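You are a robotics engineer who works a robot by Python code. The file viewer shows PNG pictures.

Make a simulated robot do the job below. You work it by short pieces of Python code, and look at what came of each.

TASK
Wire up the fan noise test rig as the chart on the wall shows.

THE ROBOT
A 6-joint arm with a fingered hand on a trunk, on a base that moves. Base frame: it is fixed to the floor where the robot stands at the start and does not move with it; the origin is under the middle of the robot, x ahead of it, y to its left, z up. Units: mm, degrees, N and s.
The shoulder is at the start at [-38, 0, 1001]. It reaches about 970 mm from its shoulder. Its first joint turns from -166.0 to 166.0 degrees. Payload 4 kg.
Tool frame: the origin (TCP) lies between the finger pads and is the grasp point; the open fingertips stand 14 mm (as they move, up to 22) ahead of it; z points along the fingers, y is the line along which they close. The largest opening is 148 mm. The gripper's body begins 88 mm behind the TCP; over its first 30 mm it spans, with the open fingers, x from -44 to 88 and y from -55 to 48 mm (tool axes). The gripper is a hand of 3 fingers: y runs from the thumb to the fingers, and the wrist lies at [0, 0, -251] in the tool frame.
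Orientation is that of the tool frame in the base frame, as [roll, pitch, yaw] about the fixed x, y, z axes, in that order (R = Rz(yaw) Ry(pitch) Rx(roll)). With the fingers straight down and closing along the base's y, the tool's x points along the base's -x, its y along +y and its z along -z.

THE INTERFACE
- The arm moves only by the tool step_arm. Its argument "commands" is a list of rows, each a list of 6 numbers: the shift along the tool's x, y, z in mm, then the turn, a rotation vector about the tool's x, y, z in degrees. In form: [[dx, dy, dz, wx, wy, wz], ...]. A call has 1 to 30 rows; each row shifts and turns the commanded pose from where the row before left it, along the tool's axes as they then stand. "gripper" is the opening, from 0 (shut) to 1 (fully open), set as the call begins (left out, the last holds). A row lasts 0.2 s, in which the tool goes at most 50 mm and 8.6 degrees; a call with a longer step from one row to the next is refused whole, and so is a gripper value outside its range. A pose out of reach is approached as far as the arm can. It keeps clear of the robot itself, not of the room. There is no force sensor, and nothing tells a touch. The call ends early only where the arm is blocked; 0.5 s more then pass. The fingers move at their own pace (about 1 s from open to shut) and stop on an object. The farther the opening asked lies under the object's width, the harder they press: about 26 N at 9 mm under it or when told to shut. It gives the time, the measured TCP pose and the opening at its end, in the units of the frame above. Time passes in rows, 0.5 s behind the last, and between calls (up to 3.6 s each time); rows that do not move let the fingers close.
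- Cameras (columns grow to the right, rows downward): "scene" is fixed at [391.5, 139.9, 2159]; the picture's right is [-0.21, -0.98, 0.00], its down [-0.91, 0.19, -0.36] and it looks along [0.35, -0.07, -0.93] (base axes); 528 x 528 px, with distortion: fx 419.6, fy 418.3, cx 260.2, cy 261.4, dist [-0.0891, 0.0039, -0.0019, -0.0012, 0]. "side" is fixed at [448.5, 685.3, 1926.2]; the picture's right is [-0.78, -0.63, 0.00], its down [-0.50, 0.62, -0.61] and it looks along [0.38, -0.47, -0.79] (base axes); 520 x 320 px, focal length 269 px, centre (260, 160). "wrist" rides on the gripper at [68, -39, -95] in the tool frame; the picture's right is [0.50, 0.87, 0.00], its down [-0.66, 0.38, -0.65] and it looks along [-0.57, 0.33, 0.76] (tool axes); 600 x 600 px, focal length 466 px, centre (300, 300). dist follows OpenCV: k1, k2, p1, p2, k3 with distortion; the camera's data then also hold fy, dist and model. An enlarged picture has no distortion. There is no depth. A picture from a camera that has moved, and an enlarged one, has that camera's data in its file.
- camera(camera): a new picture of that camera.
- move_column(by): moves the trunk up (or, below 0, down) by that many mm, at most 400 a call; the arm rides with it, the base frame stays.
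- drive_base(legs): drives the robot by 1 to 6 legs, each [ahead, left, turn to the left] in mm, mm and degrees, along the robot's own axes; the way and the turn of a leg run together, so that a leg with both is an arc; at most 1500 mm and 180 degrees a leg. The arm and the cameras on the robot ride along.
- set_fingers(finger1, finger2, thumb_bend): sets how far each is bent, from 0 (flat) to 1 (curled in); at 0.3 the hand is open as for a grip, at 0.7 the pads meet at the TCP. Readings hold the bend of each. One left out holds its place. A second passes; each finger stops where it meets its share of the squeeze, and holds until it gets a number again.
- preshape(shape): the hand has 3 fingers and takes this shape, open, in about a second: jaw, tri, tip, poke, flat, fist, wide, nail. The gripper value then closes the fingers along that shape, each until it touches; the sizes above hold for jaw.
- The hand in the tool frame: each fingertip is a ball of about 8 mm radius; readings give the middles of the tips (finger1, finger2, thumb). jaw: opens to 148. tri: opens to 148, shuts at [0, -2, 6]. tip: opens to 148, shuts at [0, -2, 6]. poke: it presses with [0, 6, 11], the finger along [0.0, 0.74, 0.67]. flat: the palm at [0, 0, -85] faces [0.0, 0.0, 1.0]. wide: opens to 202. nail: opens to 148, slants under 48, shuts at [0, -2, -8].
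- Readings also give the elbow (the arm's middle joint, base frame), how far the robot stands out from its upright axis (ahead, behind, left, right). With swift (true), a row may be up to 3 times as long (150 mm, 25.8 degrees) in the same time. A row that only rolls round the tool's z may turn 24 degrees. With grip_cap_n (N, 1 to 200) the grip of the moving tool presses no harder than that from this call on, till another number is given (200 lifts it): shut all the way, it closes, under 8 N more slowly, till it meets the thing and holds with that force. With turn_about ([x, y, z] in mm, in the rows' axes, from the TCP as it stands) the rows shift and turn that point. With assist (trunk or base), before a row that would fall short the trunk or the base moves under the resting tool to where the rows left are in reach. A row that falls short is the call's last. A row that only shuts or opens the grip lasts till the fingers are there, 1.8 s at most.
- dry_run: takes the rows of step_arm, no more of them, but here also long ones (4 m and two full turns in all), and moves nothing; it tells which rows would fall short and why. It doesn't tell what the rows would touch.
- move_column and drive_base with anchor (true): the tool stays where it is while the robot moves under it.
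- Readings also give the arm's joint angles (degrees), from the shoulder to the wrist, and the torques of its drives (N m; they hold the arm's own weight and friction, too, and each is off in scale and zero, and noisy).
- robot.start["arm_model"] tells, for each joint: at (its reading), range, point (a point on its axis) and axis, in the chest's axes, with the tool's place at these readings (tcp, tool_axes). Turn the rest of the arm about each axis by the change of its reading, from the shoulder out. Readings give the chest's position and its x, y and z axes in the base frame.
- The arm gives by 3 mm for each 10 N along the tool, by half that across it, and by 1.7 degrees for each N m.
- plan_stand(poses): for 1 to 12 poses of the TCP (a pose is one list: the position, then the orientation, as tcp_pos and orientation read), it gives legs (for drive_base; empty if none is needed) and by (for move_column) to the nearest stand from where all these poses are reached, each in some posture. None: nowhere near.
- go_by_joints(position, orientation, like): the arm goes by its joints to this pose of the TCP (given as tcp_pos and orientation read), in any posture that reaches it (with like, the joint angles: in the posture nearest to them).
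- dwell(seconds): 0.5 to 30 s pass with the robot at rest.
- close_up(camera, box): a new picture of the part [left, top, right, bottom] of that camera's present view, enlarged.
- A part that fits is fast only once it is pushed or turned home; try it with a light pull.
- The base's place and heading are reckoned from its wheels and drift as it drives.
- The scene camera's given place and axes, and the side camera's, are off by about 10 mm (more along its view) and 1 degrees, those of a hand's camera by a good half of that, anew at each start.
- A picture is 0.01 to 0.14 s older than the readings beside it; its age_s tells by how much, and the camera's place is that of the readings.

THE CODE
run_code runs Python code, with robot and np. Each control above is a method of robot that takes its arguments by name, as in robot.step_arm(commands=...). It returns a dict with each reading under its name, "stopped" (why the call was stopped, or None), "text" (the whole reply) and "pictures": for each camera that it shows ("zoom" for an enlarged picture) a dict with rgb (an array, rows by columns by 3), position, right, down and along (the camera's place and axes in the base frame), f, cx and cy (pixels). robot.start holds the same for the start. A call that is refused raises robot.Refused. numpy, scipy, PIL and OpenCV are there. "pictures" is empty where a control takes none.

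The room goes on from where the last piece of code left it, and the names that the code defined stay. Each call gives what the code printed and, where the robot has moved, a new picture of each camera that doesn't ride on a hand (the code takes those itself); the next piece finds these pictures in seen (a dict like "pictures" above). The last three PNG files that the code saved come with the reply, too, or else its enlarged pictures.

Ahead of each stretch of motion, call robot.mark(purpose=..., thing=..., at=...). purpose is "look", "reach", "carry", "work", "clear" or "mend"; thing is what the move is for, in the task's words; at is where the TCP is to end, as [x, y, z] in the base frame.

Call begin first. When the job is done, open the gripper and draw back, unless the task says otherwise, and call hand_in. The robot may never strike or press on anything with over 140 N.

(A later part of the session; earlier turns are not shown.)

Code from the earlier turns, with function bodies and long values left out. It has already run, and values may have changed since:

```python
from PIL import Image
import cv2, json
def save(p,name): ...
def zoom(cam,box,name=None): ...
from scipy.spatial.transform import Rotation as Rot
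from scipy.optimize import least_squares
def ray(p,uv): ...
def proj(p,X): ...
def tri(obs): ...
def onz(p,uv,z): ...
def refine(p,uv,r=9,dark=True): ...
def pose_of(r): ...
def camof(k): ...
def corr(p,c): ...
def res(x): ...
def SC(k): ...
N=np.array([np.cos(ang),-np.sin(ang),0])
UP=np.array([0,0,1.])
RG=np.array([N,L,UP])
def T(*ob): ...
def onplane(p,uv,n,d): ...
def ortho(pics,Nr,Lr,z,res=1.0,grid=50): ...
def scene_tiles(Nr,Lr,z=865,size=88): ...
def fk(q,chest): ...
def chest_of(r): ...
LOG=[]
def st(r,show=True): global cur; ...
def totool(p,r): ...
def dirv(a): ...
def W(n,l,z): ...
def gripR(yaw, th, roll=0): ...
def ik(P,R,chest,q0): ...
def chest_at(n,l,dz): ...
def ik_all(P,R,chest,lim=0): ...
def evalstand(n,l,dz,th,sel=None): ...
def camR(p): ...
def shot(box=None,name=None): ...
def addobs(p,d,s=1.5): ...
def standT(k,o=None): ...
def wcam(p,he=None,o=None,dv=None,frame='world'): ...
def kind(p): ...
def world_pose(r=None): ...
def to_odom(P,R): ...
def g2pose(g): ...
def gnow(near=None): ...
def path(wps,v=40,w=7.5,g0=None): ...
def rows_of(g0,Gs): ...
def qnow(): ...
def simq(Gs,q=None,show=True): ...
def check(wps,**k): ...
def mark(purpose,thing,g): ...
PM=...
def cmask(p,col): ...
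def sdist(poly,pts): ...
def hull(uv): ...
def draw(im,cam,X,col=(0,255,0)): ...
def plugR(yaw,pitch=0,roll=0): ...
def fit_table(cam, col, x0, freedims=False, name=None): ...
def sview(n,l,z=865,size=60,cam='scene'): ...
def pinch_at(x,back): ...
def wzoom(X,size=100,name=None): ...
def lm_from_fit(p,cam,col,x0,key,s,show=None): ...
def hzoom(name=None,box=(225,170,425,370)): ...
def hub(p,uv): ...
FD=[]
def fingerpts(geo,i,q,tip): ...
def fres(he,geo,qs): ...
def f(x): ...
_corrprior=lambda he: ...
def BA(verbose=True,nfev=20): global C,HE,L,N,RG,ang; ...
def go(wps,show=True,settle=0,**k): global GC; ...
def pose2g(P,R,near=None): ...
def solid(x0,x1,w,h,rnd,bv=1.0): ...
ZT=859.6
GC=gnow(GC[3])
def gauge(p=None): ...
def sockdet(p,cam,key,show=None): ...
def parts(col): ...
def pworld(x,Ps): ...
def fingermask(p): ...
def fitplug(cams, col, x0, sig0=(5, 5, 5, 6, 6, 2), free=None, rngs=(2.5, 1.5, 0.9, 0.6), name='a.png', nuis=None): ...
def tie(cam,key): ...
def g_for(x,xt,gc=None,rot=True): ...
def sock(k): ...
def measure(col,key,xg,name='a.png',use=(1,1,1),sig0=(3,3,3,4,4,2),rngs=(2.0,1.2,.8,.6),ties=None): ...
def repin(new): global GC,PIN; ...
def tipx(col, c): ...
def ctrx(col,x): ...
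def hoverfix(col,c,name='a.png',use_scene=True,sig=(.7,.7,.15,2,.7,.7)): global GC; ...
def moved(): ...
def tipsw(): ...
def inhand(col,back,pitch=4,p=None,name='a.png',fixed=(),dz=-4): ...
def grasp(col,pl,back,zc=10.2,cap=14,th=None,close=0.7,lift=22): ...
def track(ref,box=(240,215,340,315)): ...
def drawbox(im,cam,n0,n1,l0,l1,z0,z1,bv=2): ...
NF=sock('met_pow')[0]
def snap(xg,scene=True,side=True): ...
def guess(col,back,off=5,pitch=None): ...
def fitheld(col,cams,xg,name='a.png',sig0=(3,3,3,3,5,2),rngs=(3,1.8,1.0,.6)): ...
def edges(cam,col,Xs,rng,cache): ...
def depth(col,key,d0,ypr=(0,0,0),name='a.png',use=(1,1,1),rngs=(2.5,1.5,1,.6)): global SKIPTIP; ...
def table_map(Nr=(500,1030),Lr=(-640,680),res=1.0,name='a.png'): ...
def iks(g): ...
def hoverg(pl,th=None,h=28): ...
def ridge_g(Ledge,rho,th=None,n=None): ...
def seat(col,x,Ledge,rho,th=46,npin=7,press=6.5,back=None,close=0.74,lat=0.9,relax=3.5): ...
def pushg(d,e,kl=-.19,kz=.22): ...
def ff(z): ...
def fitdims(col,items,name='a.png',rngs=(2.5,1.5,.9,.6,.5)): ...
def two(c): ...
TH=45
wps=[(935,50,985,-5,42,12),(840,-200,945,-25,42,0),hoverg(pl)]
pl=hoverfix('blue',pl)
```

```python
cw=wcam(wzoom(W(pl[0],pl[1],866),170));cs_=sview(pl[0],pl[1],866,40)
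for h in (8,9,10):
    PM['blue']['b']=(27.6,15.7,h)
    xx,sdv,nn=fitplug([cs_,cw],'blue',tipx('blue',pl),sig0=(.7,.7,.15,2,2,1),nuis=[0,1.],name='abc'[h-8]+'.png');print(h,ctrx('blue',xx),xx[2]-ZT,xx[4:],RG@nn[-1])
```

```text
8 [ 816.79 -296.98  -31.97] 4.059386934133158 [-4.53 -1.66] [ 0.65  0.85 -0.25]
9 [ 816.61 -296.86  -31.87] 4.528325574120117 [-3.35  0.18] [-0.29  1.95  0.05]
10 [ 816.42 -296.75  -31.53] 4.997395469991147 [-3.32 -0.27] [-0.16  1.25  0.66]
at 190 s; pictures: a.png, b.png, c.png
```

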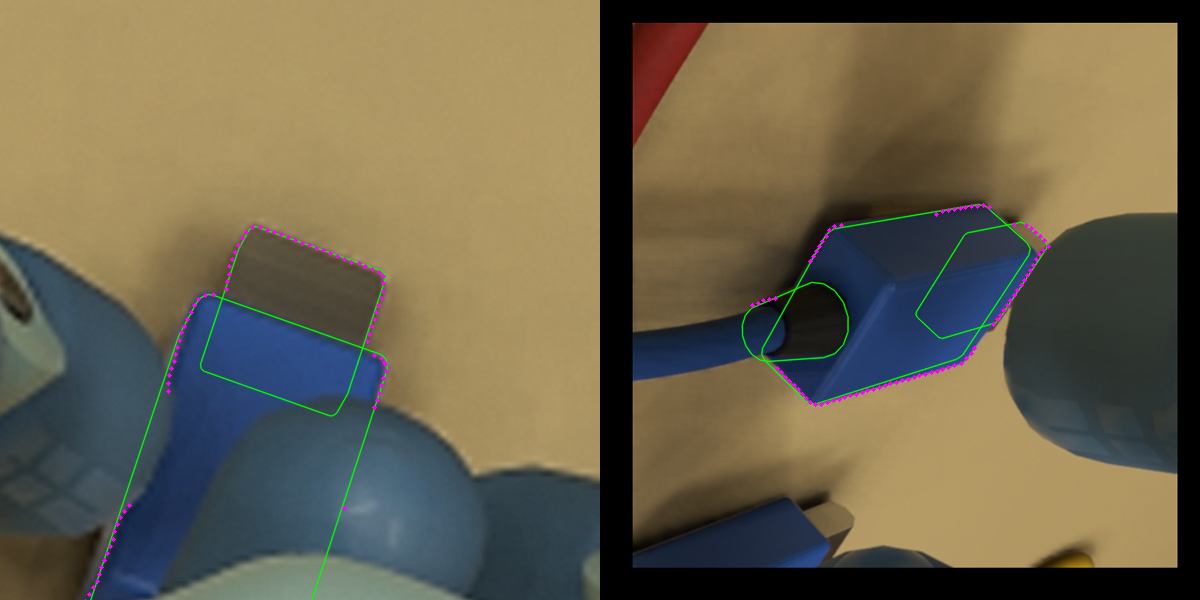

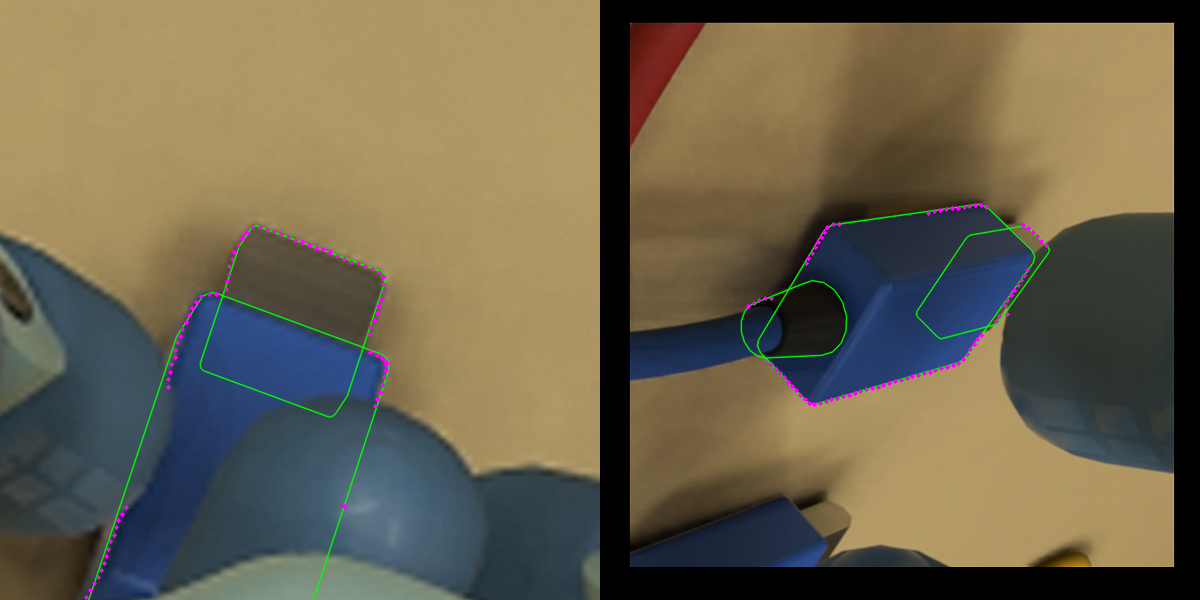

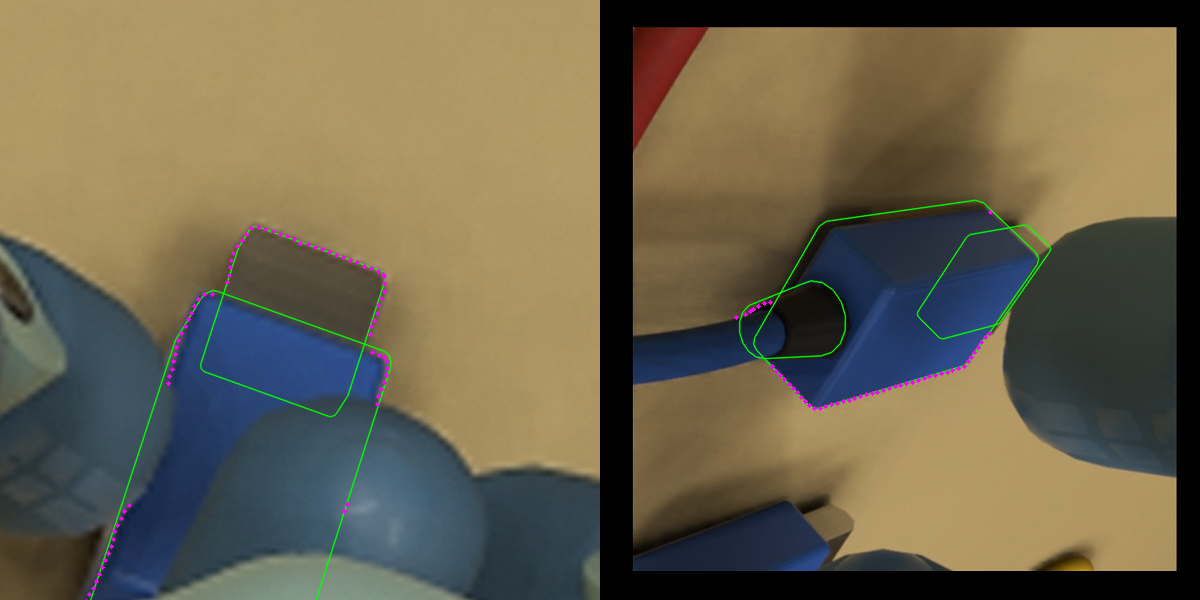

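```python
PM['blue']['b']=(27.8,15.8,9.0)
pl=np.array([816.6,-296.9,-31.9]);GC[:3]=gnow(GC[3])[:3]+[-.29,1.95,.05]
mark('reach','blue cable plug',(*pinch_at(pl,7.5),ZT+9.5,pl[2],TH,0))
grasp('blue',pl,7.5,zc=9.6,cap=200,close=0.69);print(tipsw().mean(0)[2]-ZT)
r=st(robot.set_fingers(finger1=.668,finger2=.668),False);print(r['bend'],r['fingertips'][:2],gnow(GC[3])-GC,tipsw().mean(0)[2]-ZT)
go([GC+[0,0,14,0,0,0]],cmd=True,v=8)
xg=guess('blue',7.5,off=4.5,pitch=0);cams=snap(xg,side=False);x=fitheld('blue',cams,xg)
```

```text
t 191.4 g [ 810.1  -294.64  869.68  -31.83   45.1     0.5 ] err [-0.14 -1.71  0.48  0.07  0.1   0.5 ] q [ 11.8   5.8 115.5 -76.7  12.2  93. ] tips [[18.3, 9.9, 6.0], [-17.3, 10.0, 6.3]]
closed [0.65, 0.65, 1.0] [[14.3, 7.3, 9.7], [-13.7, 7.3, 9.5]] [-1.62 -0.49  2.94 -0.03  0.5   0.4 ]
9.880130809718707
[0.65, 0.65, 1.0] [[15.2, 8.0, 7.2], [-14.7, 7.9, 7.4]] [-1.35 -1.68  1.89 -0.03  0.2   0.4 ] 10.898990819988057
t 194.8 g [ 810.69 -294.72  883.18  -31.93   45.1     0.3 ] err [ 0.46 -1.78 -0.02 -0.03  0.1   0.3 ] q [ 11.9   4.4 114.7 -67.5  12.8  83.6] tips [[14.2, 5.8, 6.1], [-13.4, 5.2, 6.2]]
tip [ 834.89 -309.25  875.48] ypr [-29.79  -0.81   2.02] sd [0.71 0.52 0.93] shift [-0.21  0.5   0.46] 
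 fingers in plug frame (from rear, left, up) [ 6.55 15.38  6.  ] [  5.18 -12.19   6.31]
at 195 s; pictures: scene, side, a.png
```

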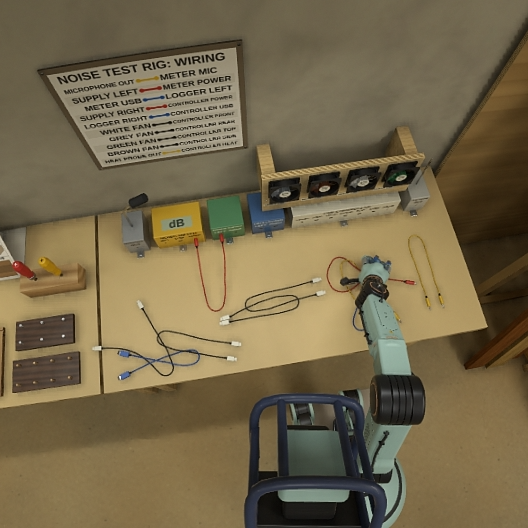

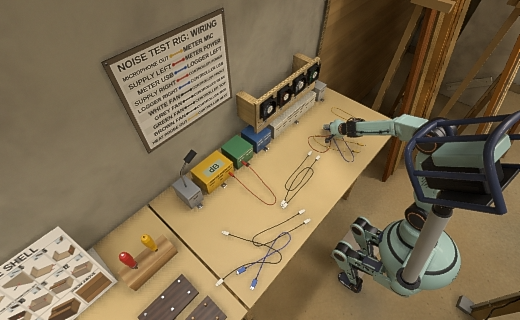

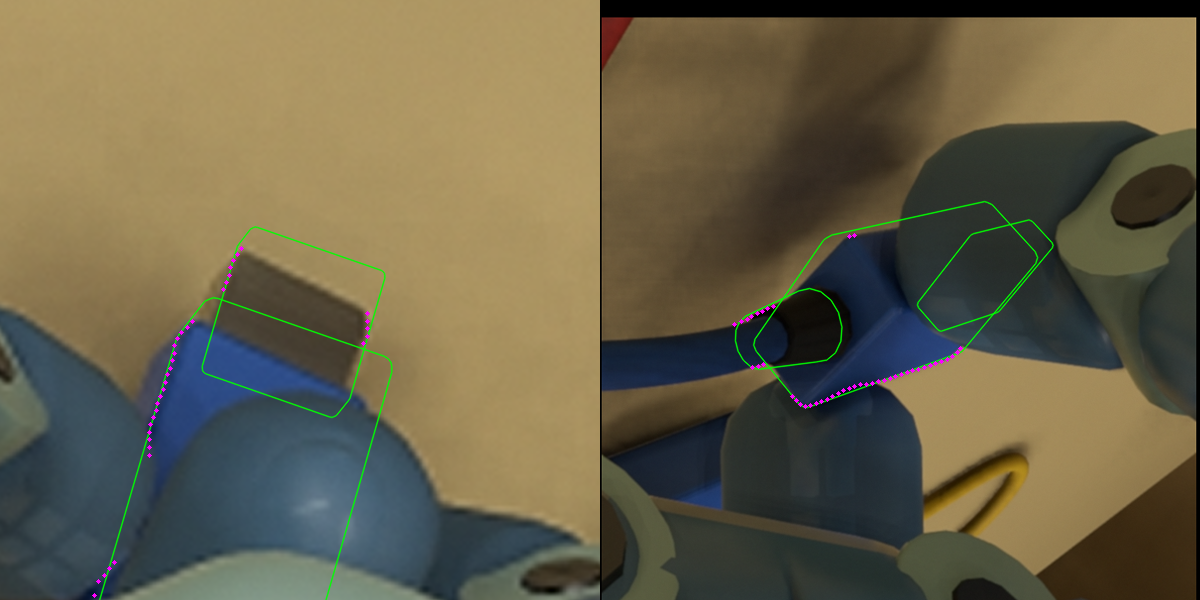

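```python
def fitcost(cams,col,x,nn):
    Xs=pworld(x,parts(col));tot=0
    for k,c in enumerate(cams):
        q=dict(c);q['position']=c['position']+nn[k];ca={};E=edges(q,col,Xs,.6,ca)
        for X,e in zip(Xs,E):
            if len(e): tot+=np.exp(-.5*(sdist(hull(proj(q,X)),e)/ca['sc']/.2)**2).sum()
    return tot
def multifit(cams,col,xg,ds,nuis,sig0=(3,3,3,5,8,10),name='a.png',rngs=(3,1.8,1,.6)):
    best=None
    for d in ds:
        x,sdv,nn=fitplug(cams,col,np.array(xg)+d,sig0=sig0,nuis=nuis,name=None,rngs=rngs);c=fitcost(cams,col,x,nn)
        if best is None or c>best[0]: best=(c,x)
    return best
c,xb=multifit(cams,'blue',xg,[[-2,0,0,-3,0,15],[-2,0,-3,-3,-5,20],[-3,0,2,-4,5,10],[-2,0,-5,-3,-10,10],[-2,0,0,-5,0,28]],[0,1.])
print(c,xb);x=fitheld('blue',cams,xb,sig0=(3,3,3,5,8,10),rngs=(1.2,.8,.6))
```

```text
81.3681578919275 [ 831.79 -307.16  876.72  -33.79   -2.11    9.72]
tip [ 831.58 -306.89  877.42] ypr [-33.71  -1.93  10.16] sd [0.31 0.32 0.86] shift [-0.85  0.04  0.64] 
 fingers in plug frame (from rear, left, up) [ 9.31 12.82  2.07] [  9.84 -14.45   6.33]
at 195 s; pictures: a.png
```

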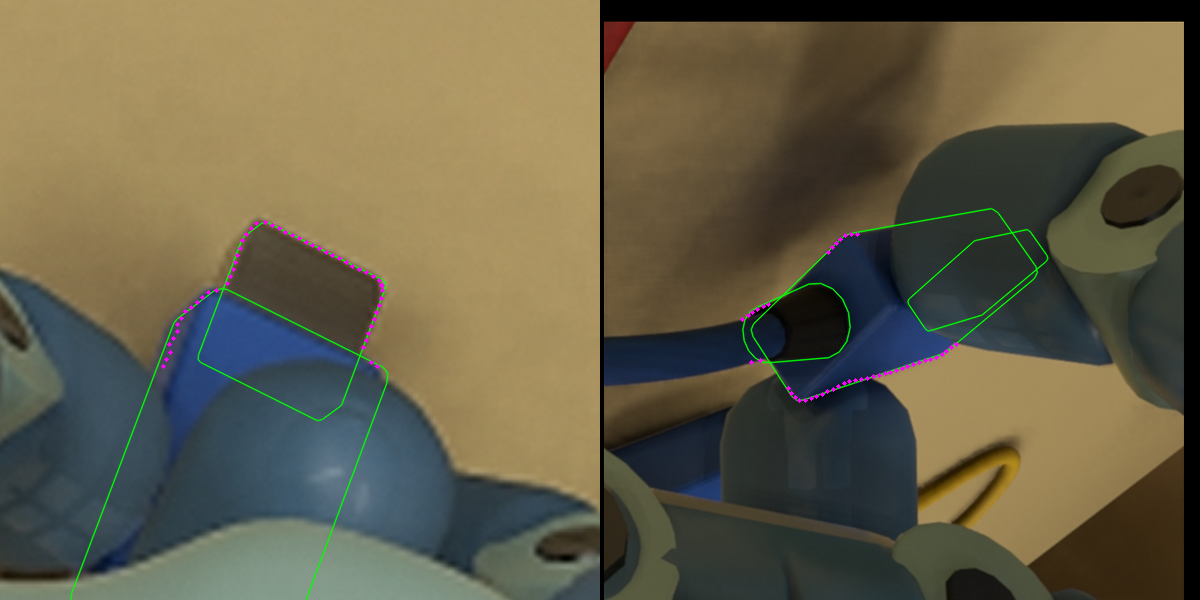

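```python
LE=-20.6;gr=ridge_g(LE,20,th=45,n=NF);gr[3]=2
rel=(x.copy(),GC.copy())
def pred(x,g0,g1):
    P0,R0=g2pose(g0);P1,R1=g2pose(g1);Rd=R1@R0.T;X=P1+Rd@(W(*x[:3])-P0);e=Rot.from_matrix(RG@Rd@plugR(*x[3:])).as_euler('ZYX',degrees=True)
    return np.r_[RG@X,e[0],-e[1],e[2]]
wps=[(845,-268,912,-27,43,2),(925,-90,962,-8,42,12),gr]
simq(path(wps,g0=GC,v=28,w=5)[1])
mark('carry','blue cable plug',gr)
go(wps,cmd=True,v=28,w=5,settle=1)
xg=pred(*rel,GC);cams=snap(xg,side=False);x=fitheld('blue',cams,xg,sig0=(3,3,3,4,5,6))
```

```text
n 14 end q [ -3.  19.  75.  29.  29. -11.] min [ -3.   5.  75. -55.  13. -11.] max [ 11.  19. 112.  29.  29.  70.] step [ 2.  3.  5. 20.  2. 21.] err 0.0
t 198.3 g [984.89 -27.66 972.4    1.97  44.4   20.5 ] err [ 0.47 -3.06  0.8  -0.03  0.4   0.5 ] q [ -2.4  19.4  75.4  29.9  29.  -12.4] tips [[12.2, 7.3, 5.6], [-12.0, 6.5, 6.3]]
tip [1011.26  -22.98  966.31] ypr [ 3.42  2.49 23.14] sd [1.38 0.43 2.64] shift [0. 0. 0.] 
 fingers in plug frame (from rear, left, up) [ 9.64 12.2   7.46] [  8.59 -12.     7.54]
at 199 s; pictures: scene, side, a.png
```

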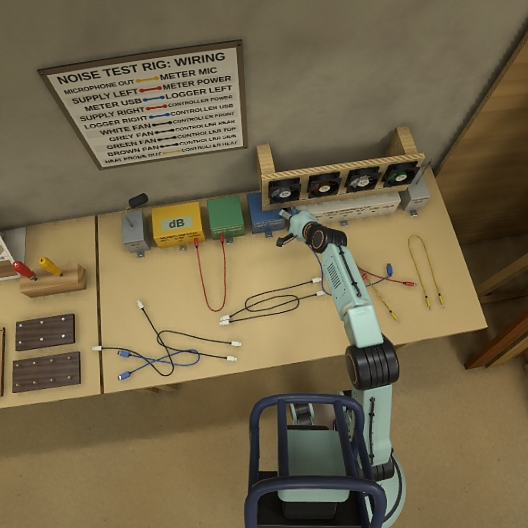

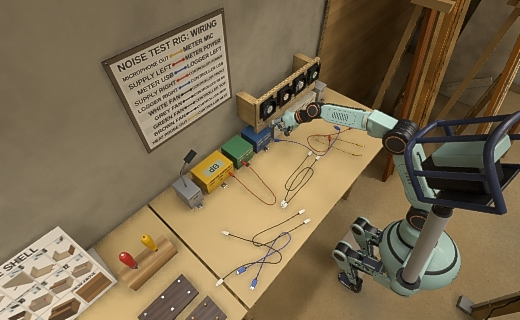

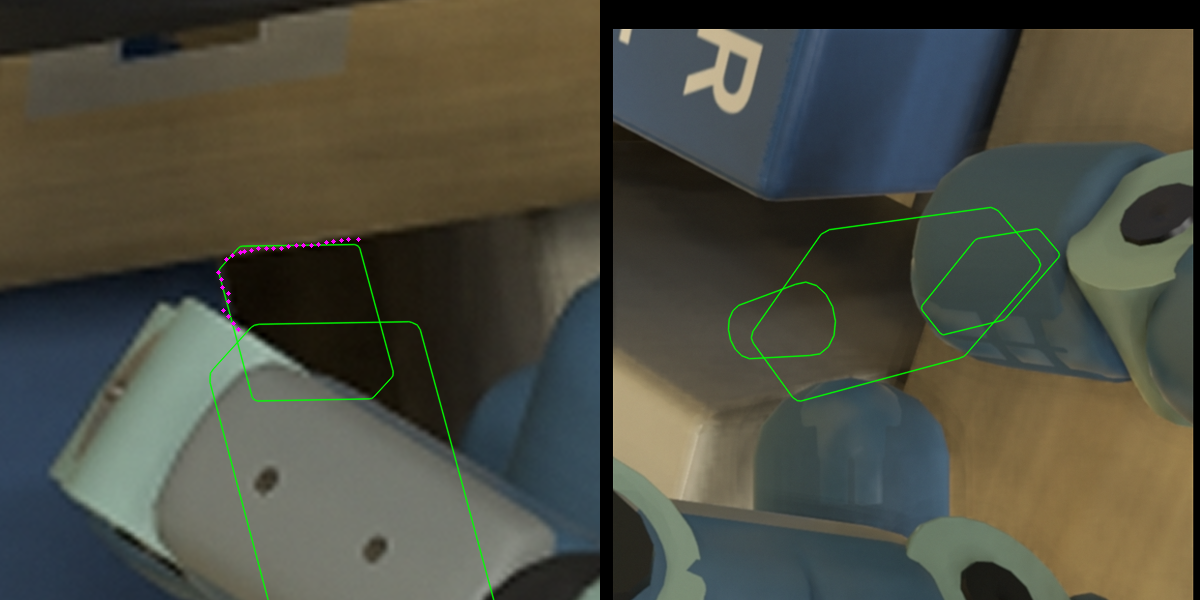

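```python
t=table_map((560,1000),(-440,120),0.5,'a.png')
b=sview(900,-40,870,70,'side');Image.fromarray(cv2.resize(b['rgb'],None,fx=2,fy=2)).save('b.png')
p=shot(None,'c.png')
```

```text
at 199 s; pictures: a.png, b.png, c.png
```

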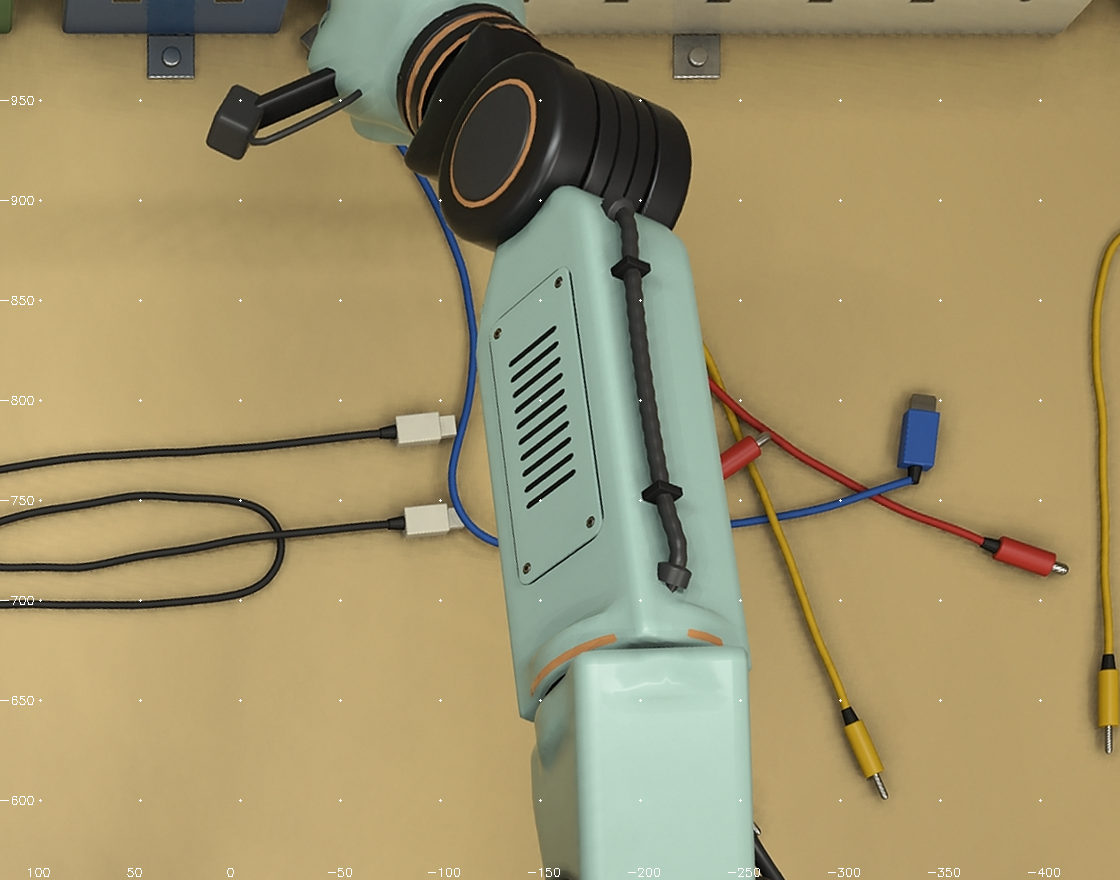

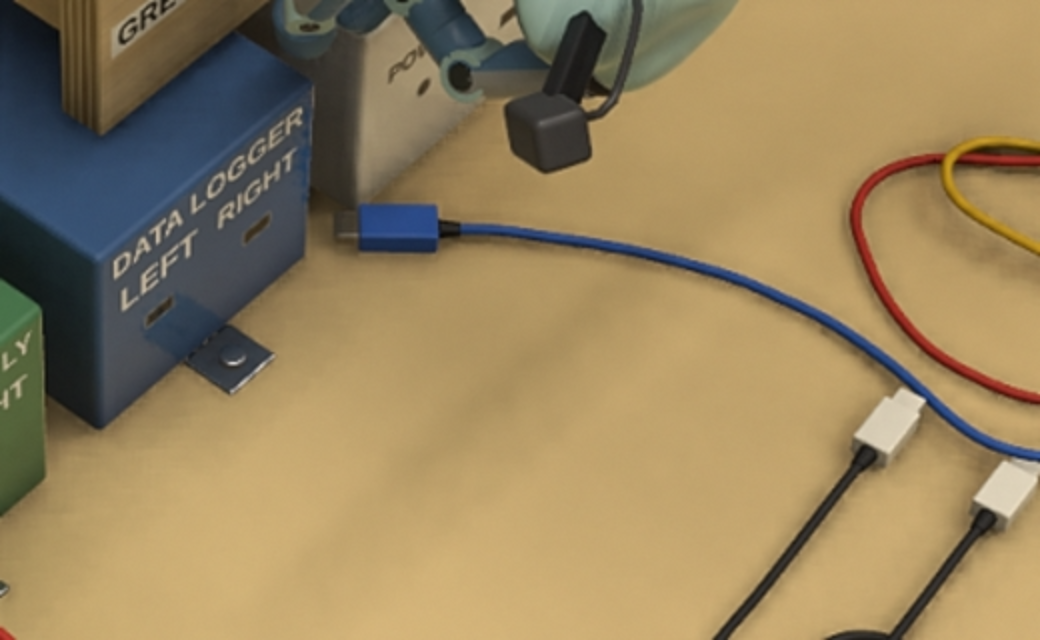

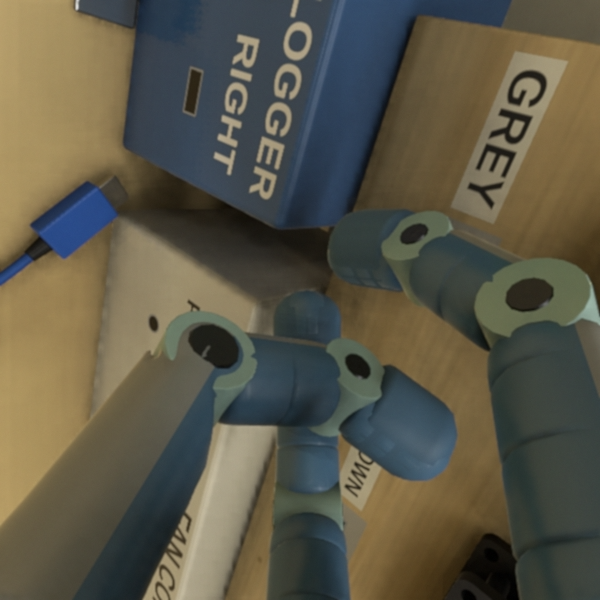

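```python
c0=(962,-50,48)
cams=[sview(c0[0],c0[1],865,30,'side'),wcam(wzoom(W(c0[0],c0[1],865),170))]
c,xb=multifit(cams,'blue',tipx('blue',c0),[[a_,b_,0,0,0,0] for a_ in (-4,2) for b_ in (-4,2,8)],[0.5,1.],sig0=(6,6,.2,8,1,1),rngs=(4,2.5,1.5,.8))
xx,sdv,nn=fitplug(cams,'blue',xb,sig0=(3,3,.2,5,1,1),nuis=[.5,1.]);pl=ctrx('blue',xx);print(c,pl,xx,nn)
def handpts(g,half=17):
    P,R=g2pose(np.r_[g,np.zeros(6-len(g))]);o=[]
    for s in (1,-1):
        k=(half-12)
        for nm,p,r_ in (('tip',(half,half*.577,6),10),('dip',(23+k*1.1,14+k*.6,-9.5),13),('pip',(36+k*.9,21+k*.5,-39),14),('base',(33,19,-92),16)): o.append((nm+'LR'[s<0],np.array(p)*[s,1,1],r_))
    o+=[('thtip',(0,27.5,-39),10),('thpip',(0,-25.7,-40.3),12),('thbase',(0,-38,-92),16),('cam',(72,-42,-103),20),('palm',(0,0,-115),50)]
    return [(nm,RG@(P+R@np.array(p)),r_) for nm,p,r_ in o]
for nm,p,r_ in handpts((*pinch_at(pl,7.5),ZT+9.5,pl[2],47,0),19): print(nm,p.round(),'to face',round(NF-p[0]-r_,1),'to table',round(p[2]-ZT-r_,1))
```

```text
313.5511081021103 [967.94 -48.45  41.5 ] [984.41 -33.87 864.2   41.5    1.07  -0.37] [[ 0.23  0.1   0.05]
 [-0.01  0.39 -0.8 ]]
tipL [951. -38. 872.] to face 22.9 to table 2.0
dipL [939. -33. 887.] to face 32.5 to table 14.9
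pipL [918. -36. 912.] to face 52.1 to table 38.6
baseL [893. -71. 944.] to face 75.8 to table 68.7
tipR [977. -66. 872.] to face -2.3 to table 2.0
dipR [980. -79. 887.] to face -8.2 to table 14.9
pipR [974. -99. 912.] to face -4.0 to table 38.6
baseR [ 936. -120.  944.] to face 32.0 to table 68.7
thtip [948. -66. 914.] to face 26.5 to table 44.8
thpip [920. -91. 876.] to face 52.4 to table 4.8
thbase [ 885. -121.  903.] to face 83.0 to table 27.1
cam [830. -75. 907.] to face 134.8 to table 27.6
palm [ 892. -115.  946.] to face 42.2 to table 36.5
at 199 s; pictures: a.png
```

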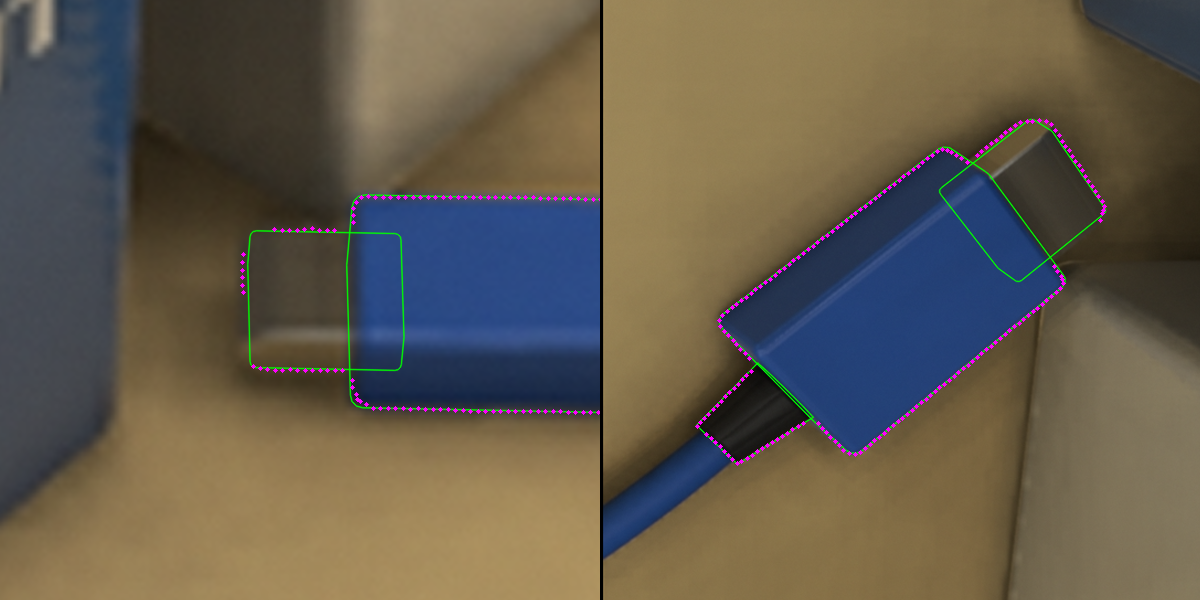

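```python
TH=47;gh=np.array([*pinch_at(pl,20),ZT+26,33,TH,0])
wps=[(950,-40,975,8,43,12),(935,-62,925,25,44,2),gh]
simq(path(wps,g0=GC,v=30,w=5)[1])
mark('mend','blue cable plug',gh)
r=st(robot.set_fingers(finger1=0.632,finger2=0.636),False)
go(wps,cmd=True,v=30,w=5,settle=1,grip_cap_n=11)
pl=hoverfix('blue',pl,sig=(.5,.5,.15,1.5,.7,.7))
```

```text
n 10 end q [  6.  22.  85.  59.  33. -82.] min [ -3.  14.  77.  26.  30. -82.] max [  6.  22.  87.  59.  33. -13.] step [ 1.  3.  3.  8.  1. 12.] err 0.0
t 202.3 g [954.13 -64.82 885.91  32.87  47.1    0.  ] err [ 1.17 -3.12  0.31 -0.13  0.1   0.  ] q [  5.8  22.5  84.8  58.7  33.7 -81.6] tips [[17.3, 9.9, 6.0], [-17.5, 11.2, 6.1]]
plug [967.95 -48.23  40.79] 4.525577085899727 [0.28 0.28] shift [-0.5   1.39  0.44] true-cmd [ 0.67 -1.72  0.74 -0.13  0.1   0.  ]
at 202 s; pictures: scene, side, a.png
```

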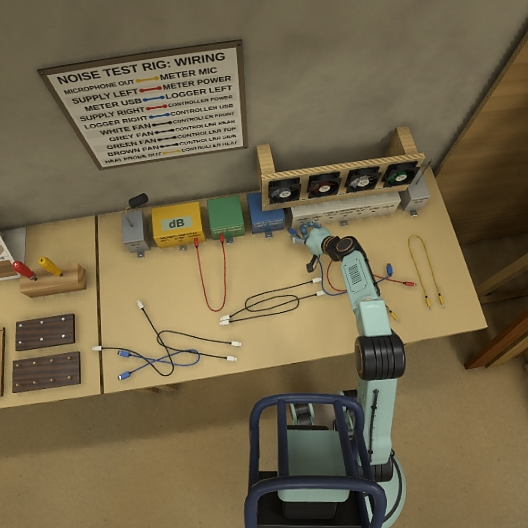

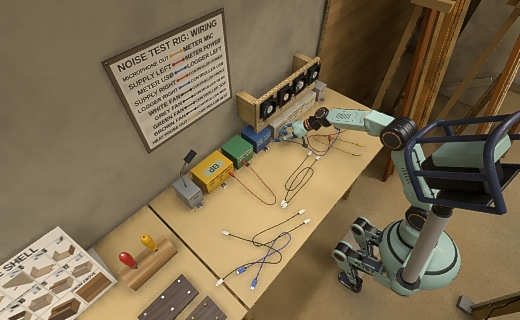

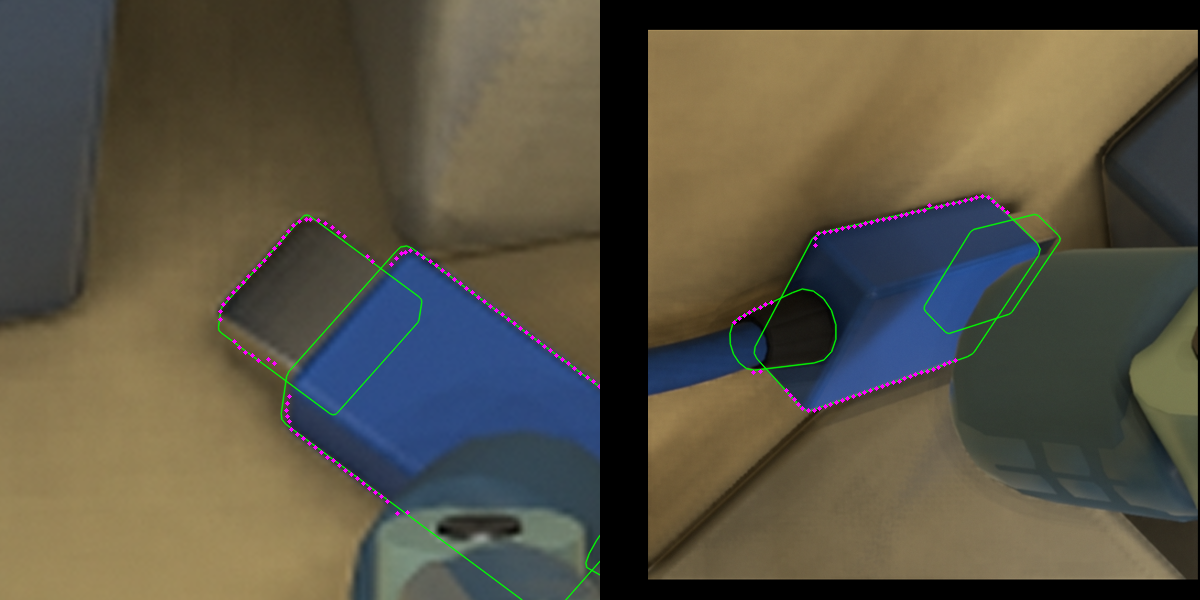

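```python
pp=pinch_at(pl,8);g1=(*pp,ZT+9.4,35,TH,0)
mark('reach','blue cable plug',g1)
go([g1],cmd=True,v=9,grip_cap_n=12)
r=st(robot.set_fingers(finger1=.69,finger2=.69),False);print(r['bend'],r['fingertips'][:2],gnow(GC[3])-GC,tipsw().mean(0)[2]-ZT)
go([GC+[-2,-1.5,8,0,0,0],GC+[-10,-4,20,-3,0,0]],cmd=True,v=9)
xg=guess('blue',8,off=5.3,pitch=1);cams=snap(xg,side=True)
c,xb=multifit(cams,'blue',xg,[[0,0,0,0,0,0],[-2,1,0,4,0,8],[-2,1,0,4,0,-8]],[0,0,1.])
x=fitheld('blue',cams,xb,sig0=(3,3,3,5,8,10),rngs=(1.2,.8,.6))
```

```text
t 203.4 g [962.19 -53.52 870.98  34.57  46.9    0.  ] err [ 0.3  -0.07  1.98 -0.43 -0.1   0.  ] q [  5.   25.1  83.1  59.6  33.9 -83.6] tips [[17.3, 9.9, 6.0], [-17.4, 10.7, 5.6]]
[0.66, 0.63, 1.0] [[12.5, 6.8, 8.2], [-15.7, 8.8, 7.6]] [-0.61 -0.03  1.41 -0.43  0.1   0.1 ] 9.733346708410636
t 205.6 g [951.86 -58.46 889.89  31.97  47.     0.1 ] err [-0.04 -1.01  0.89 -0.03  0.    0.1 ] q [  4.9  21.7  85.8  58.2  32.3 -80.1] tips [[9.8, 4.5, 7.6], [-16.7, 7.0, 8.4]]
tip [972.95 -40.24 879.27] ypr [ 47.21  -0.61 -13.17] sd [0.21 0.17 0.42] shift [-0.33 -0.13 -0.48] 
 fingers in plug frame (from rear, left, up) [ 9.54 11.11  9.37] [  4.77 -14.65   4.56]
at 206 s; pictures: scene, side, a.png
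```

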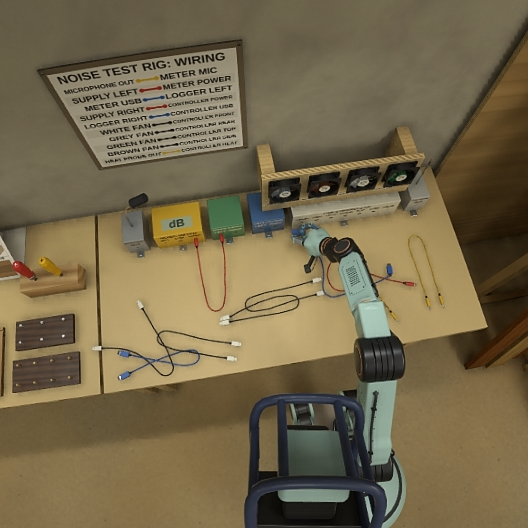

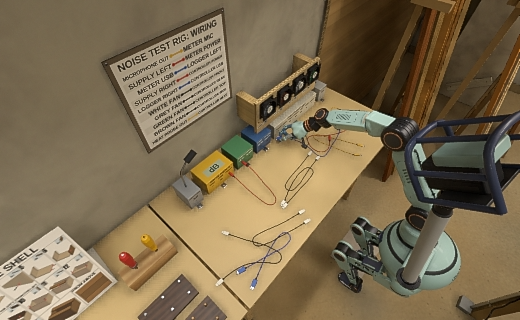

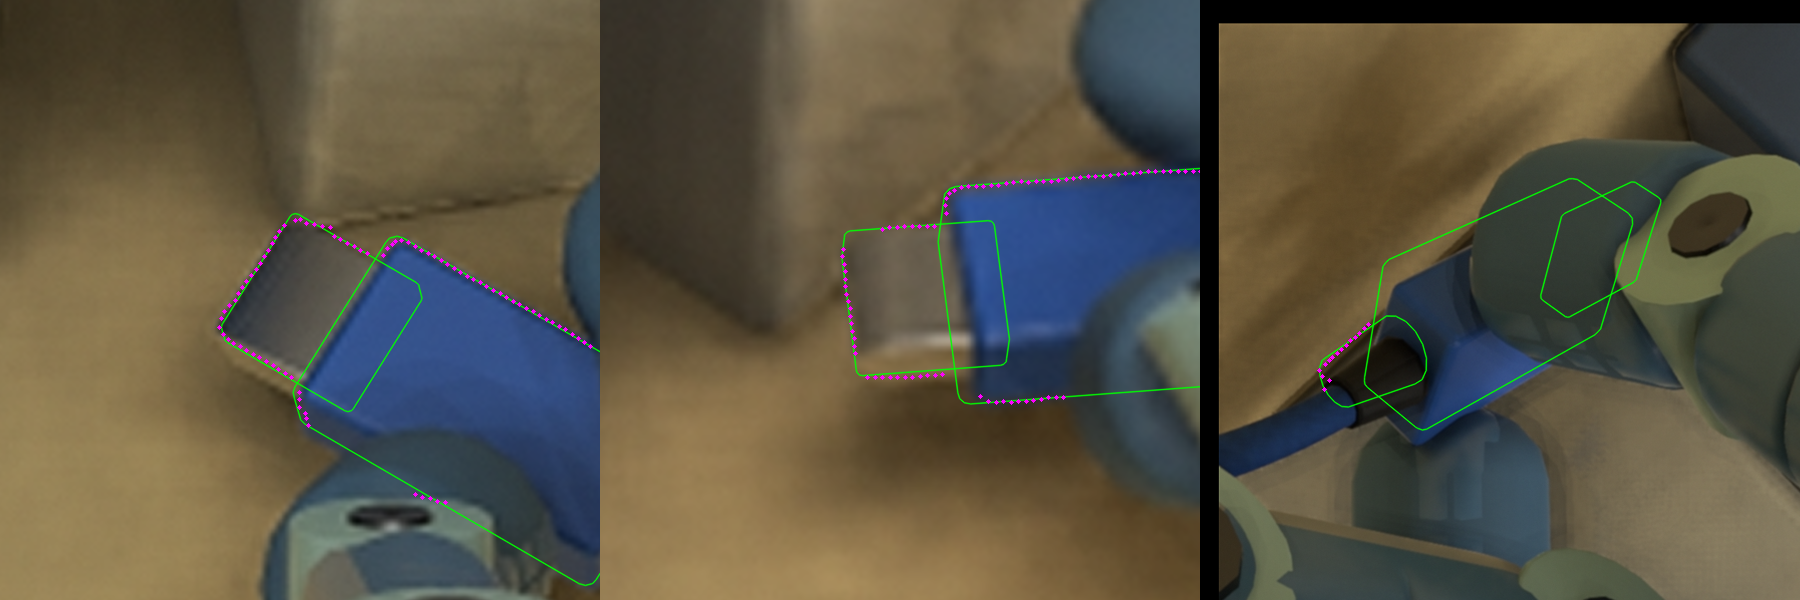

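```python
c,xb=multifit(cams,'blue',x,[[0,0,2,0,-5,5],[0,0,3,0,0,8],[1,0,1,-2,-8,5],[0,0,2,0,-8,12],[0,0,2,2,-4,0]],[0,0,1.])
x=fitheld('blue',cams,xb,sig0=(3,3,3,5,8,10),rngs=(1.2,.8,.6));print(c)
```

```text
tip [972.94 -40.25 879.35] ypr [ 47.72   0.01 -17.16] sd [0.17 0.14 0.3 ] shift [-0.27  0.08 -1.04] 
 fingers in plug frame (from rear, left, up) [ 9.94 10.84  9.88] [  4.95 -14.49   3.36]
188.890246033559
at 206 s; pictures: a.png
```

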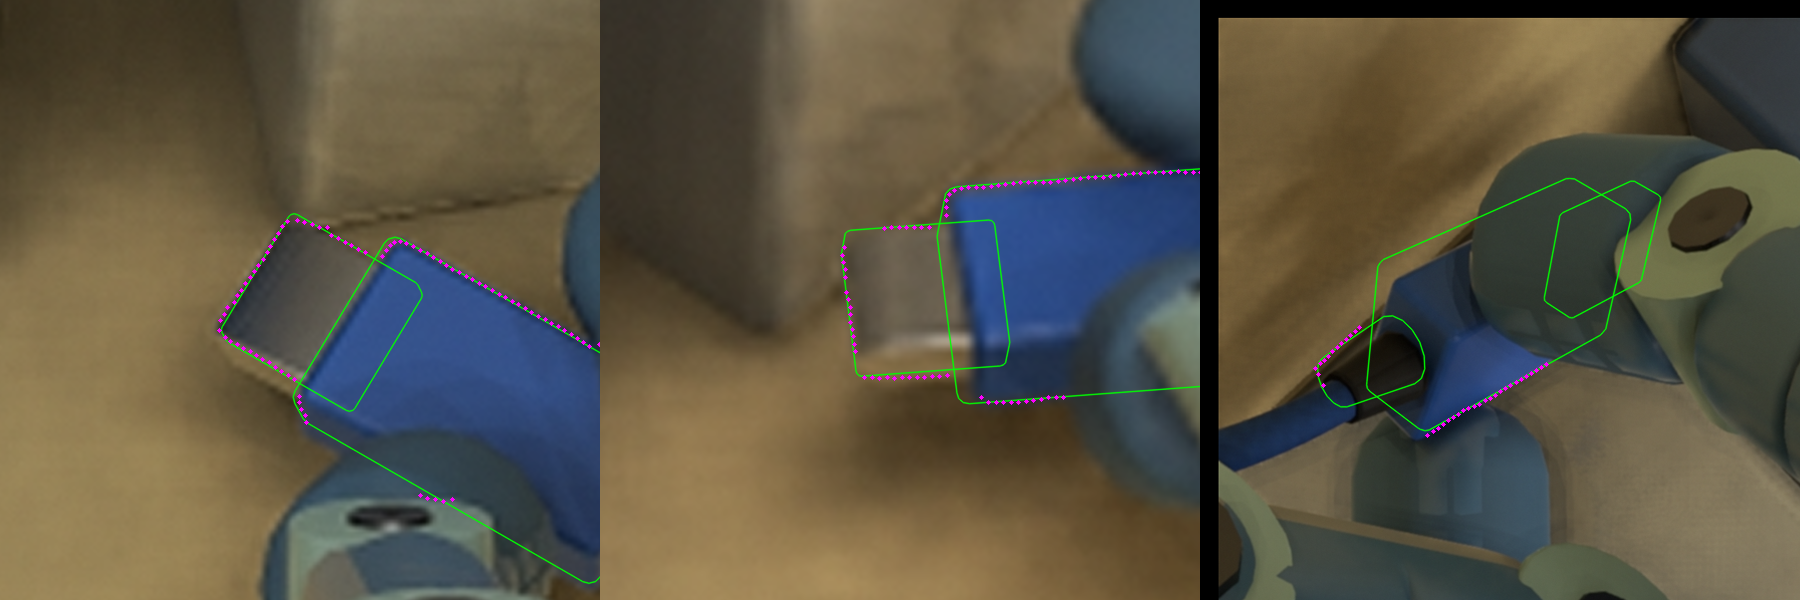

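```python
from scipy.ndimage import map_coordinates
def handspheres():
    P,R=world_pose();S_=[]
    for i,tp in enumerate(np.array(cur['fingertips'])):
        if i<2:
            e=dirv([30,150][i]);dip=tp+e*15.5-UP*15.5;pip=(dip+e*14.5-UP*29.7);base=e*37.9-UP*92
        else: dip=np.array([0,6.6,-33.5]);pip=np.array([0,-25.7,-40.3]);base=np.array([0,-38,-92.])
        for a_,b_,r0,r1,n_ in ((tp,dip,8.6,11,4),(dip,pip,11,12,5),(pip,base,12,12,7)):
            for t_ in np.linspace(0,1,n_): S_.append(np.r_[P+R@(a_+(b_-a_)*t_),r0+(r1-r0)*t_])
    for az in (30,150,270): S_.append(np.r_[P+R@(dirv(az)*28-UP*112),23])
    for z_,r_ in ((-120,40),(-150,38),(-190,38),(-250,48)): S_.append(np.r_[P+R@(UP*z_),r_])
    return np.array(S_)
def modeledges(col,x,cpos,skiptip=False,step=.8):
    m=PM[col];b=np.array(m['b'],float);t=np.array(m['t'],float);R=plugR(*x[3:6]);c=R.T@(cpos-W(*x[:3]));P=[];T=[];Wt=[]
    def line(a_,b_,w):
        n_=max(2,int(np.linalg.norm(b_-a_)/step));s=(np.arange(n_)+.5)/n_;P.append(a_+np.outer(s,b_-a_));T.append(np.tile((b_-a_)/np.linalg.norm(b_-a_),(n_,1)));Wt.append(np.full(n_,w))
    def box(ctr,h,bv,w,open_rear=False):
        for k in range(3):
            i,j=[a_ for a_ in range(3) if a_!=k]
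            for si in (1,-1):
                for sj in (1,-1):
                    if open_rear and ((i==0 and si<0)): continue
                    mid=ctr.copy();mid[i]+=si*(h[i]-bv);mid[j]+=sj*(h[j]-bv);v=c-mid;vi,vj=v[i]*si>bv,v[j]*sj>bv
                    if not(vi or vj): continue
                    n_=np.zeros(3)
                    if vi and vj: n_[i]=si;n_[j]=sj;ww=w*.5
                    else:
                        n_[i]=-v[j];n_[j]=v[i];n_*=np.sign(n_[i]*si+n_[j]*sj);ww=w
                    n_/=np.linalg.norm(n_);e=np.eye(3)[k]*(h[k]-bv);line(mid+n_*bv-e,mid+n_*bv+e,ww)
    def cyl(x0,x1,r0,r1,bv,w,ends=(1,1)):
        v=c-[(x0+x1)/2,0,0];u=np.array([0,-v[2],v[1]]);u/=np.linalg.norm(u);f_=np.cross(u,[1,0,0]);f_*=np.sign(f_@v)
        for s in (1,-1): line(np.array([x0+bv,0,0])+u*s*r0,np.array([x1-bv,0,0])+u*s*r1,w)
        vv=v/np.linalg.norm(v)
        for xe,r_,sg,on in ((x0,r0,-1,ends[0]),(x1,r1,1,ends[1])):
            if not on: continue
            a=np.linspace(-np.pi/2,np.pi/2,max(4,int(np.pi*r_/step)));side=-1 if sg*vv[0]>0 else 1
            rad=np.outer(np.sin(a),u)+np.outer(np.cos(a),f_*side);tg=np.outer(np.cos(a),u)-np.outer(np.sin(a),f_*side)
            n_=np.cross(tg,vv);n_/=np.linalg.norm(n_,axis=1)[:,None];n_*=np.sign((n_*(rad+[sg,0,0])).sum(1))[:,None]
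            P.append([xe-sg*bv,0,0]+rad*(r_-bv)+n_*bv);T.append(tg);Wt.append(np.full(len(a),w))
    xr=-t[0]-b[0];idx=[]
    if m['rnd']: cyl(xr,-t[0],b[1]/2,b[1]/2,1.,1.)
    else: box(np.array([xr+b[0]/2,0,0]),b/2,1.,1.)
    nb=sum(map(len,P))
    if not skiptip:
        if m['rnd']: cyl(-t[0],0,t[1]/2,t[1]/2,min(m['tb'],t[1]/2-.1),1.3,(0,1))
        else: box(np.array([-t[0]/2,0,0]),t/2,.4,1.3,True)
    cyl(xr-8,xr,2.5,3.5,0.,.7,(0,0))
    P,T,Wt=np.vstack(P),np.vstack(T),np.concatenate(Wt);d=c-P;d/=np.linalg.norm(d,axis=1)[:,None];Q=P[:,None]+d[:,None]*np.arange(1,34,.7)[None,:,None]
    inb=(Q[...,0]>xr)&(Q[...,0]<-t[0])&((np.hypot(Q[...,1],Q[...,2])<b[1]/2) if m['rnd'] else (abs(Q[...,1])<b[1]/2)&(abs(Q[...,2])<b[2]/2))
    inr=(Q[...,0]<xr)&(Q[...,0]>xr-16)&(np.hypot(Q[...,1],Q[...,2])<np.interp(Q[...,0],[xr-9,xr-8,xr],[2,2.5,3.5])-.1)
    ok=np.where(np.arange(len(P))<nb,~inr.any(1),~inb.any(1));return P[ok],T[ok],Wt[ok]
def gradstack(c,sc,s_mm):
    lab=cv2.cvtColor(c['rgb'],cv2.COLOR_RGB2LAB).astype(np.float32);lab[...,0]=45*np.log(lab[...,0]+25);sg=max(.8,s_mm*sc);g=cv2.GaussianBlur(lab,(0,0),sg);k=max(sg,2.2)*2.5/8
    gx=cv2.Sobel(g,cv2.CV_32F,1,0)*k;gy=cv2.Sobel(g,cv2.CV_32F,0,1)*k
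    return np.stack([(gx*gx).sum(2),(gx*gy).sum(2),(gy*gy).sum(2)],-1)
def efit(cams,col,x0,sig=(3,3,3,5,6,8),nuis=None,name='a.png',skiptip=False,hand=True,levels=((1.2,1.),(.8,.5),(.5,.25),(.3,.12),(.22,.06)),pop=500,its=5,pw=1.,wsig=None,verbose=True):
    rs=np.random.RandomState(1);x0=np.array(x0,float);nuis=np.array(nuis if nuis is not None else [1. if 'P' in c else 0. for c in cams]);HS=handspheres() if hand else np.zeros((0,4))
    kn=[k for k in range(len(cams)) if nuis[k]>0];pv=np.array([-(PM[col]['t'][0]+PM[col]['b'][0]*.55),0,0])
    S=np.r_[sig,np.repeat(nuis[kn],3)];tox=lambda z:np.r_[z[:3]-RG@plugR(*z[3:6])@pv,z[3:6]]
    z0=np.r_[x0[:3]+RG@plugR(*x0[3:])@pv,x0[3:],np.zeros(3*len(kn))];z=z0.copy();scs=[c['f']/((W(*x0[:3])-c['position'])@c['along']) for c in cams]
    def prep(z):
        out=[];x=tox(z)
        for k,c in enumerate(cams):
            P,T,Wt=modeledges(col,x,c['position'],skiptip);X=W(*x[:3])+P@plugR(*x[3:]).T;d=c['position']-X;Ld=np.linalg.norm(d,axis=1);d/=Ld[:,None]
            if len(HS):
                v=HS[None,:,:3]-X[:,None];al=(v*d[:,None]).sum(2);ds=np.linalg.norm(v-al[...,None]*d[:,None],axis=2);Wt=Wt*~((ds<HS[None,:,3])&(al>1)&(al<Ld[:,None]-25)).any(1)
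            if skiptip is not False and skiptip is not True: Wt=Wt*((X@N)<skiptip)
            ok=Wt>0;out.append((P[ok]-pv,T[ok],Wt[ok]*(1.5 if 'P' in c else 1. if c['position'][2]>2100 else .7)))
        return out
    def score(Z,E,G):
        Rm=RG.T@Rot.from_euler('ZYX',Z[:,3:6]*[1,-1,1],degrees=True).as_matrix();tot=np.zeros(len(Z))
        for k,c in enumerate(cams):
            P,T,Wt=E[k]
            if not len(P): continue
            A=np.array([c['right'],c['down'],c['along']]);o=Z[:,:3]@RG-c['position']
            if k in kn: j=6+3*kn.index(k);o=o-Z[:,j:j+3]@RG
            M=A@Rm;X=np.einsum('nij,pj->npi',M,P)+(o@A.T)[:,None];Tt=np.einsum('nij,pj->npi',M,T);uv=X[...,:2]/X[...,2:];tt=Tt[...,:2]-uv*Tt[...,2:];tt/=np.linalg.norm(tt,axis=2,keepdims=True)+1e-9
            uv=uv*c['f']+[c['cx']-.5,c['cy']-.5];g=cv2.remap(G[k],uv[...,0].astype(np.float32),uv[...,1].astype(np.float32),cv2.INTER_LINEAR,borderValue=0)
            gn=g[...,0]*tt[...,1]**2-2*g[...,1]*tt[...,0]*tt[...,1]+g[...,2]*tt[...,0]**2;gt=g[...,0]+g[...,2]-gn
            e=np.sqrt(np.maximum(gn-2*gt,0));tot+=(np.log1p(e/5)*Wt).sum(1)
        return tot-pw*(((Z-z0)/S)**2).sum(1)
    Cv=np.diag(S**2)
    for s_mm,sp in levels:
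        G=[gradstack(c,sc,s_mm) for c,sc in zip(cams,scs)];Cv=Cv*.5+np.diag((S*sp)**2)*.5
        for it in range(its):
            if it%2==0: E=prep(z)
            Z=rs.multivariate_normal(z,Cv,pop);Z[0]=z;f_=score(Z,E,G);el=Z[np.argsort(-f_)[:pop//12]];w=np.log(len(el)+.5)-np.log(np.arange(len(el))+1);w/=w.sum()
            Cv=.35*Cv+.65*((el-z).T*w)@(el-z);z=w@el
    x=tox(z);E=prep(z);ims=[];sh=np.zeros((len(cams),3))
    for k,c in enumerate(cams):
        q=dict(c)
        if k in kn: sh[k]=z[6+3*kn.index(k):9+3*kn.index(k)];q['position']=c['position']+sh[k]@RG
        ctr=proj(q,W(*x[:3])-plugR(*x[3:6])[:,0]*(20 if 'P' in c else 8));zf=300/((30 if 'P' in c else 24)*scs[k])
        im=cv2.warpAffine(c['rgb'],np.array([[zf,0,300-zf*ctr[0]+zf*.5-.5],[0,zf,300-zf*ctr[1]+zf*.5-.5]]),(600,600),flags=cv2.INTER_CUBIC);im=(255*(im/255.)**.75).astype(np.uint8)
        if len(E[k][0]):
            for pt in proj(q,W(*x[:3])+(E[k][0]+pv)@plugR(*x[3:]).T): cv2.circle(im,tuple((300+(pt-ctr)*zf).round().astype(int).tolist()),1,(0,255,0),-1)
        ims.append(im)
    if name: Image.fromarray(np.hstack(ims)).save(name)
    global LASTSH;LASTSH=sh[-1]
    if verbose:
        tw=tipsw()+sh[-1];loc=(tw-x[:3])@(RG@plugR(*x[3:]))+[PM[col]['b'][0]+PM[col]['t'][0],0,0]
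        print('tip',x[:3],'ypr',x[3:],'score',round(score(z[None],E,G)[0]),'shift',sh[-1],'\n  fingers (from rear, left, up)',loc[0],loc[1])
    return x
import time;t0=time.time()
x=efit(cams,'blue',np.r_[972.9,-40.3,879.5,45,0,0],sig=(3,3,3,5,6,10));print(time.time()-t0)
```

```text
tip [971.63 -39.74 880.15] ypr [48.83 -1.34 -3.16] score 568 shift [-0.58  0.83 -0.83] 
  fingers (from rear, left, up) [10.92 12.87  5.78] [  5.39 -13.18   5.45]
3.666480302810669
at 206 s; pictures: a.png
```

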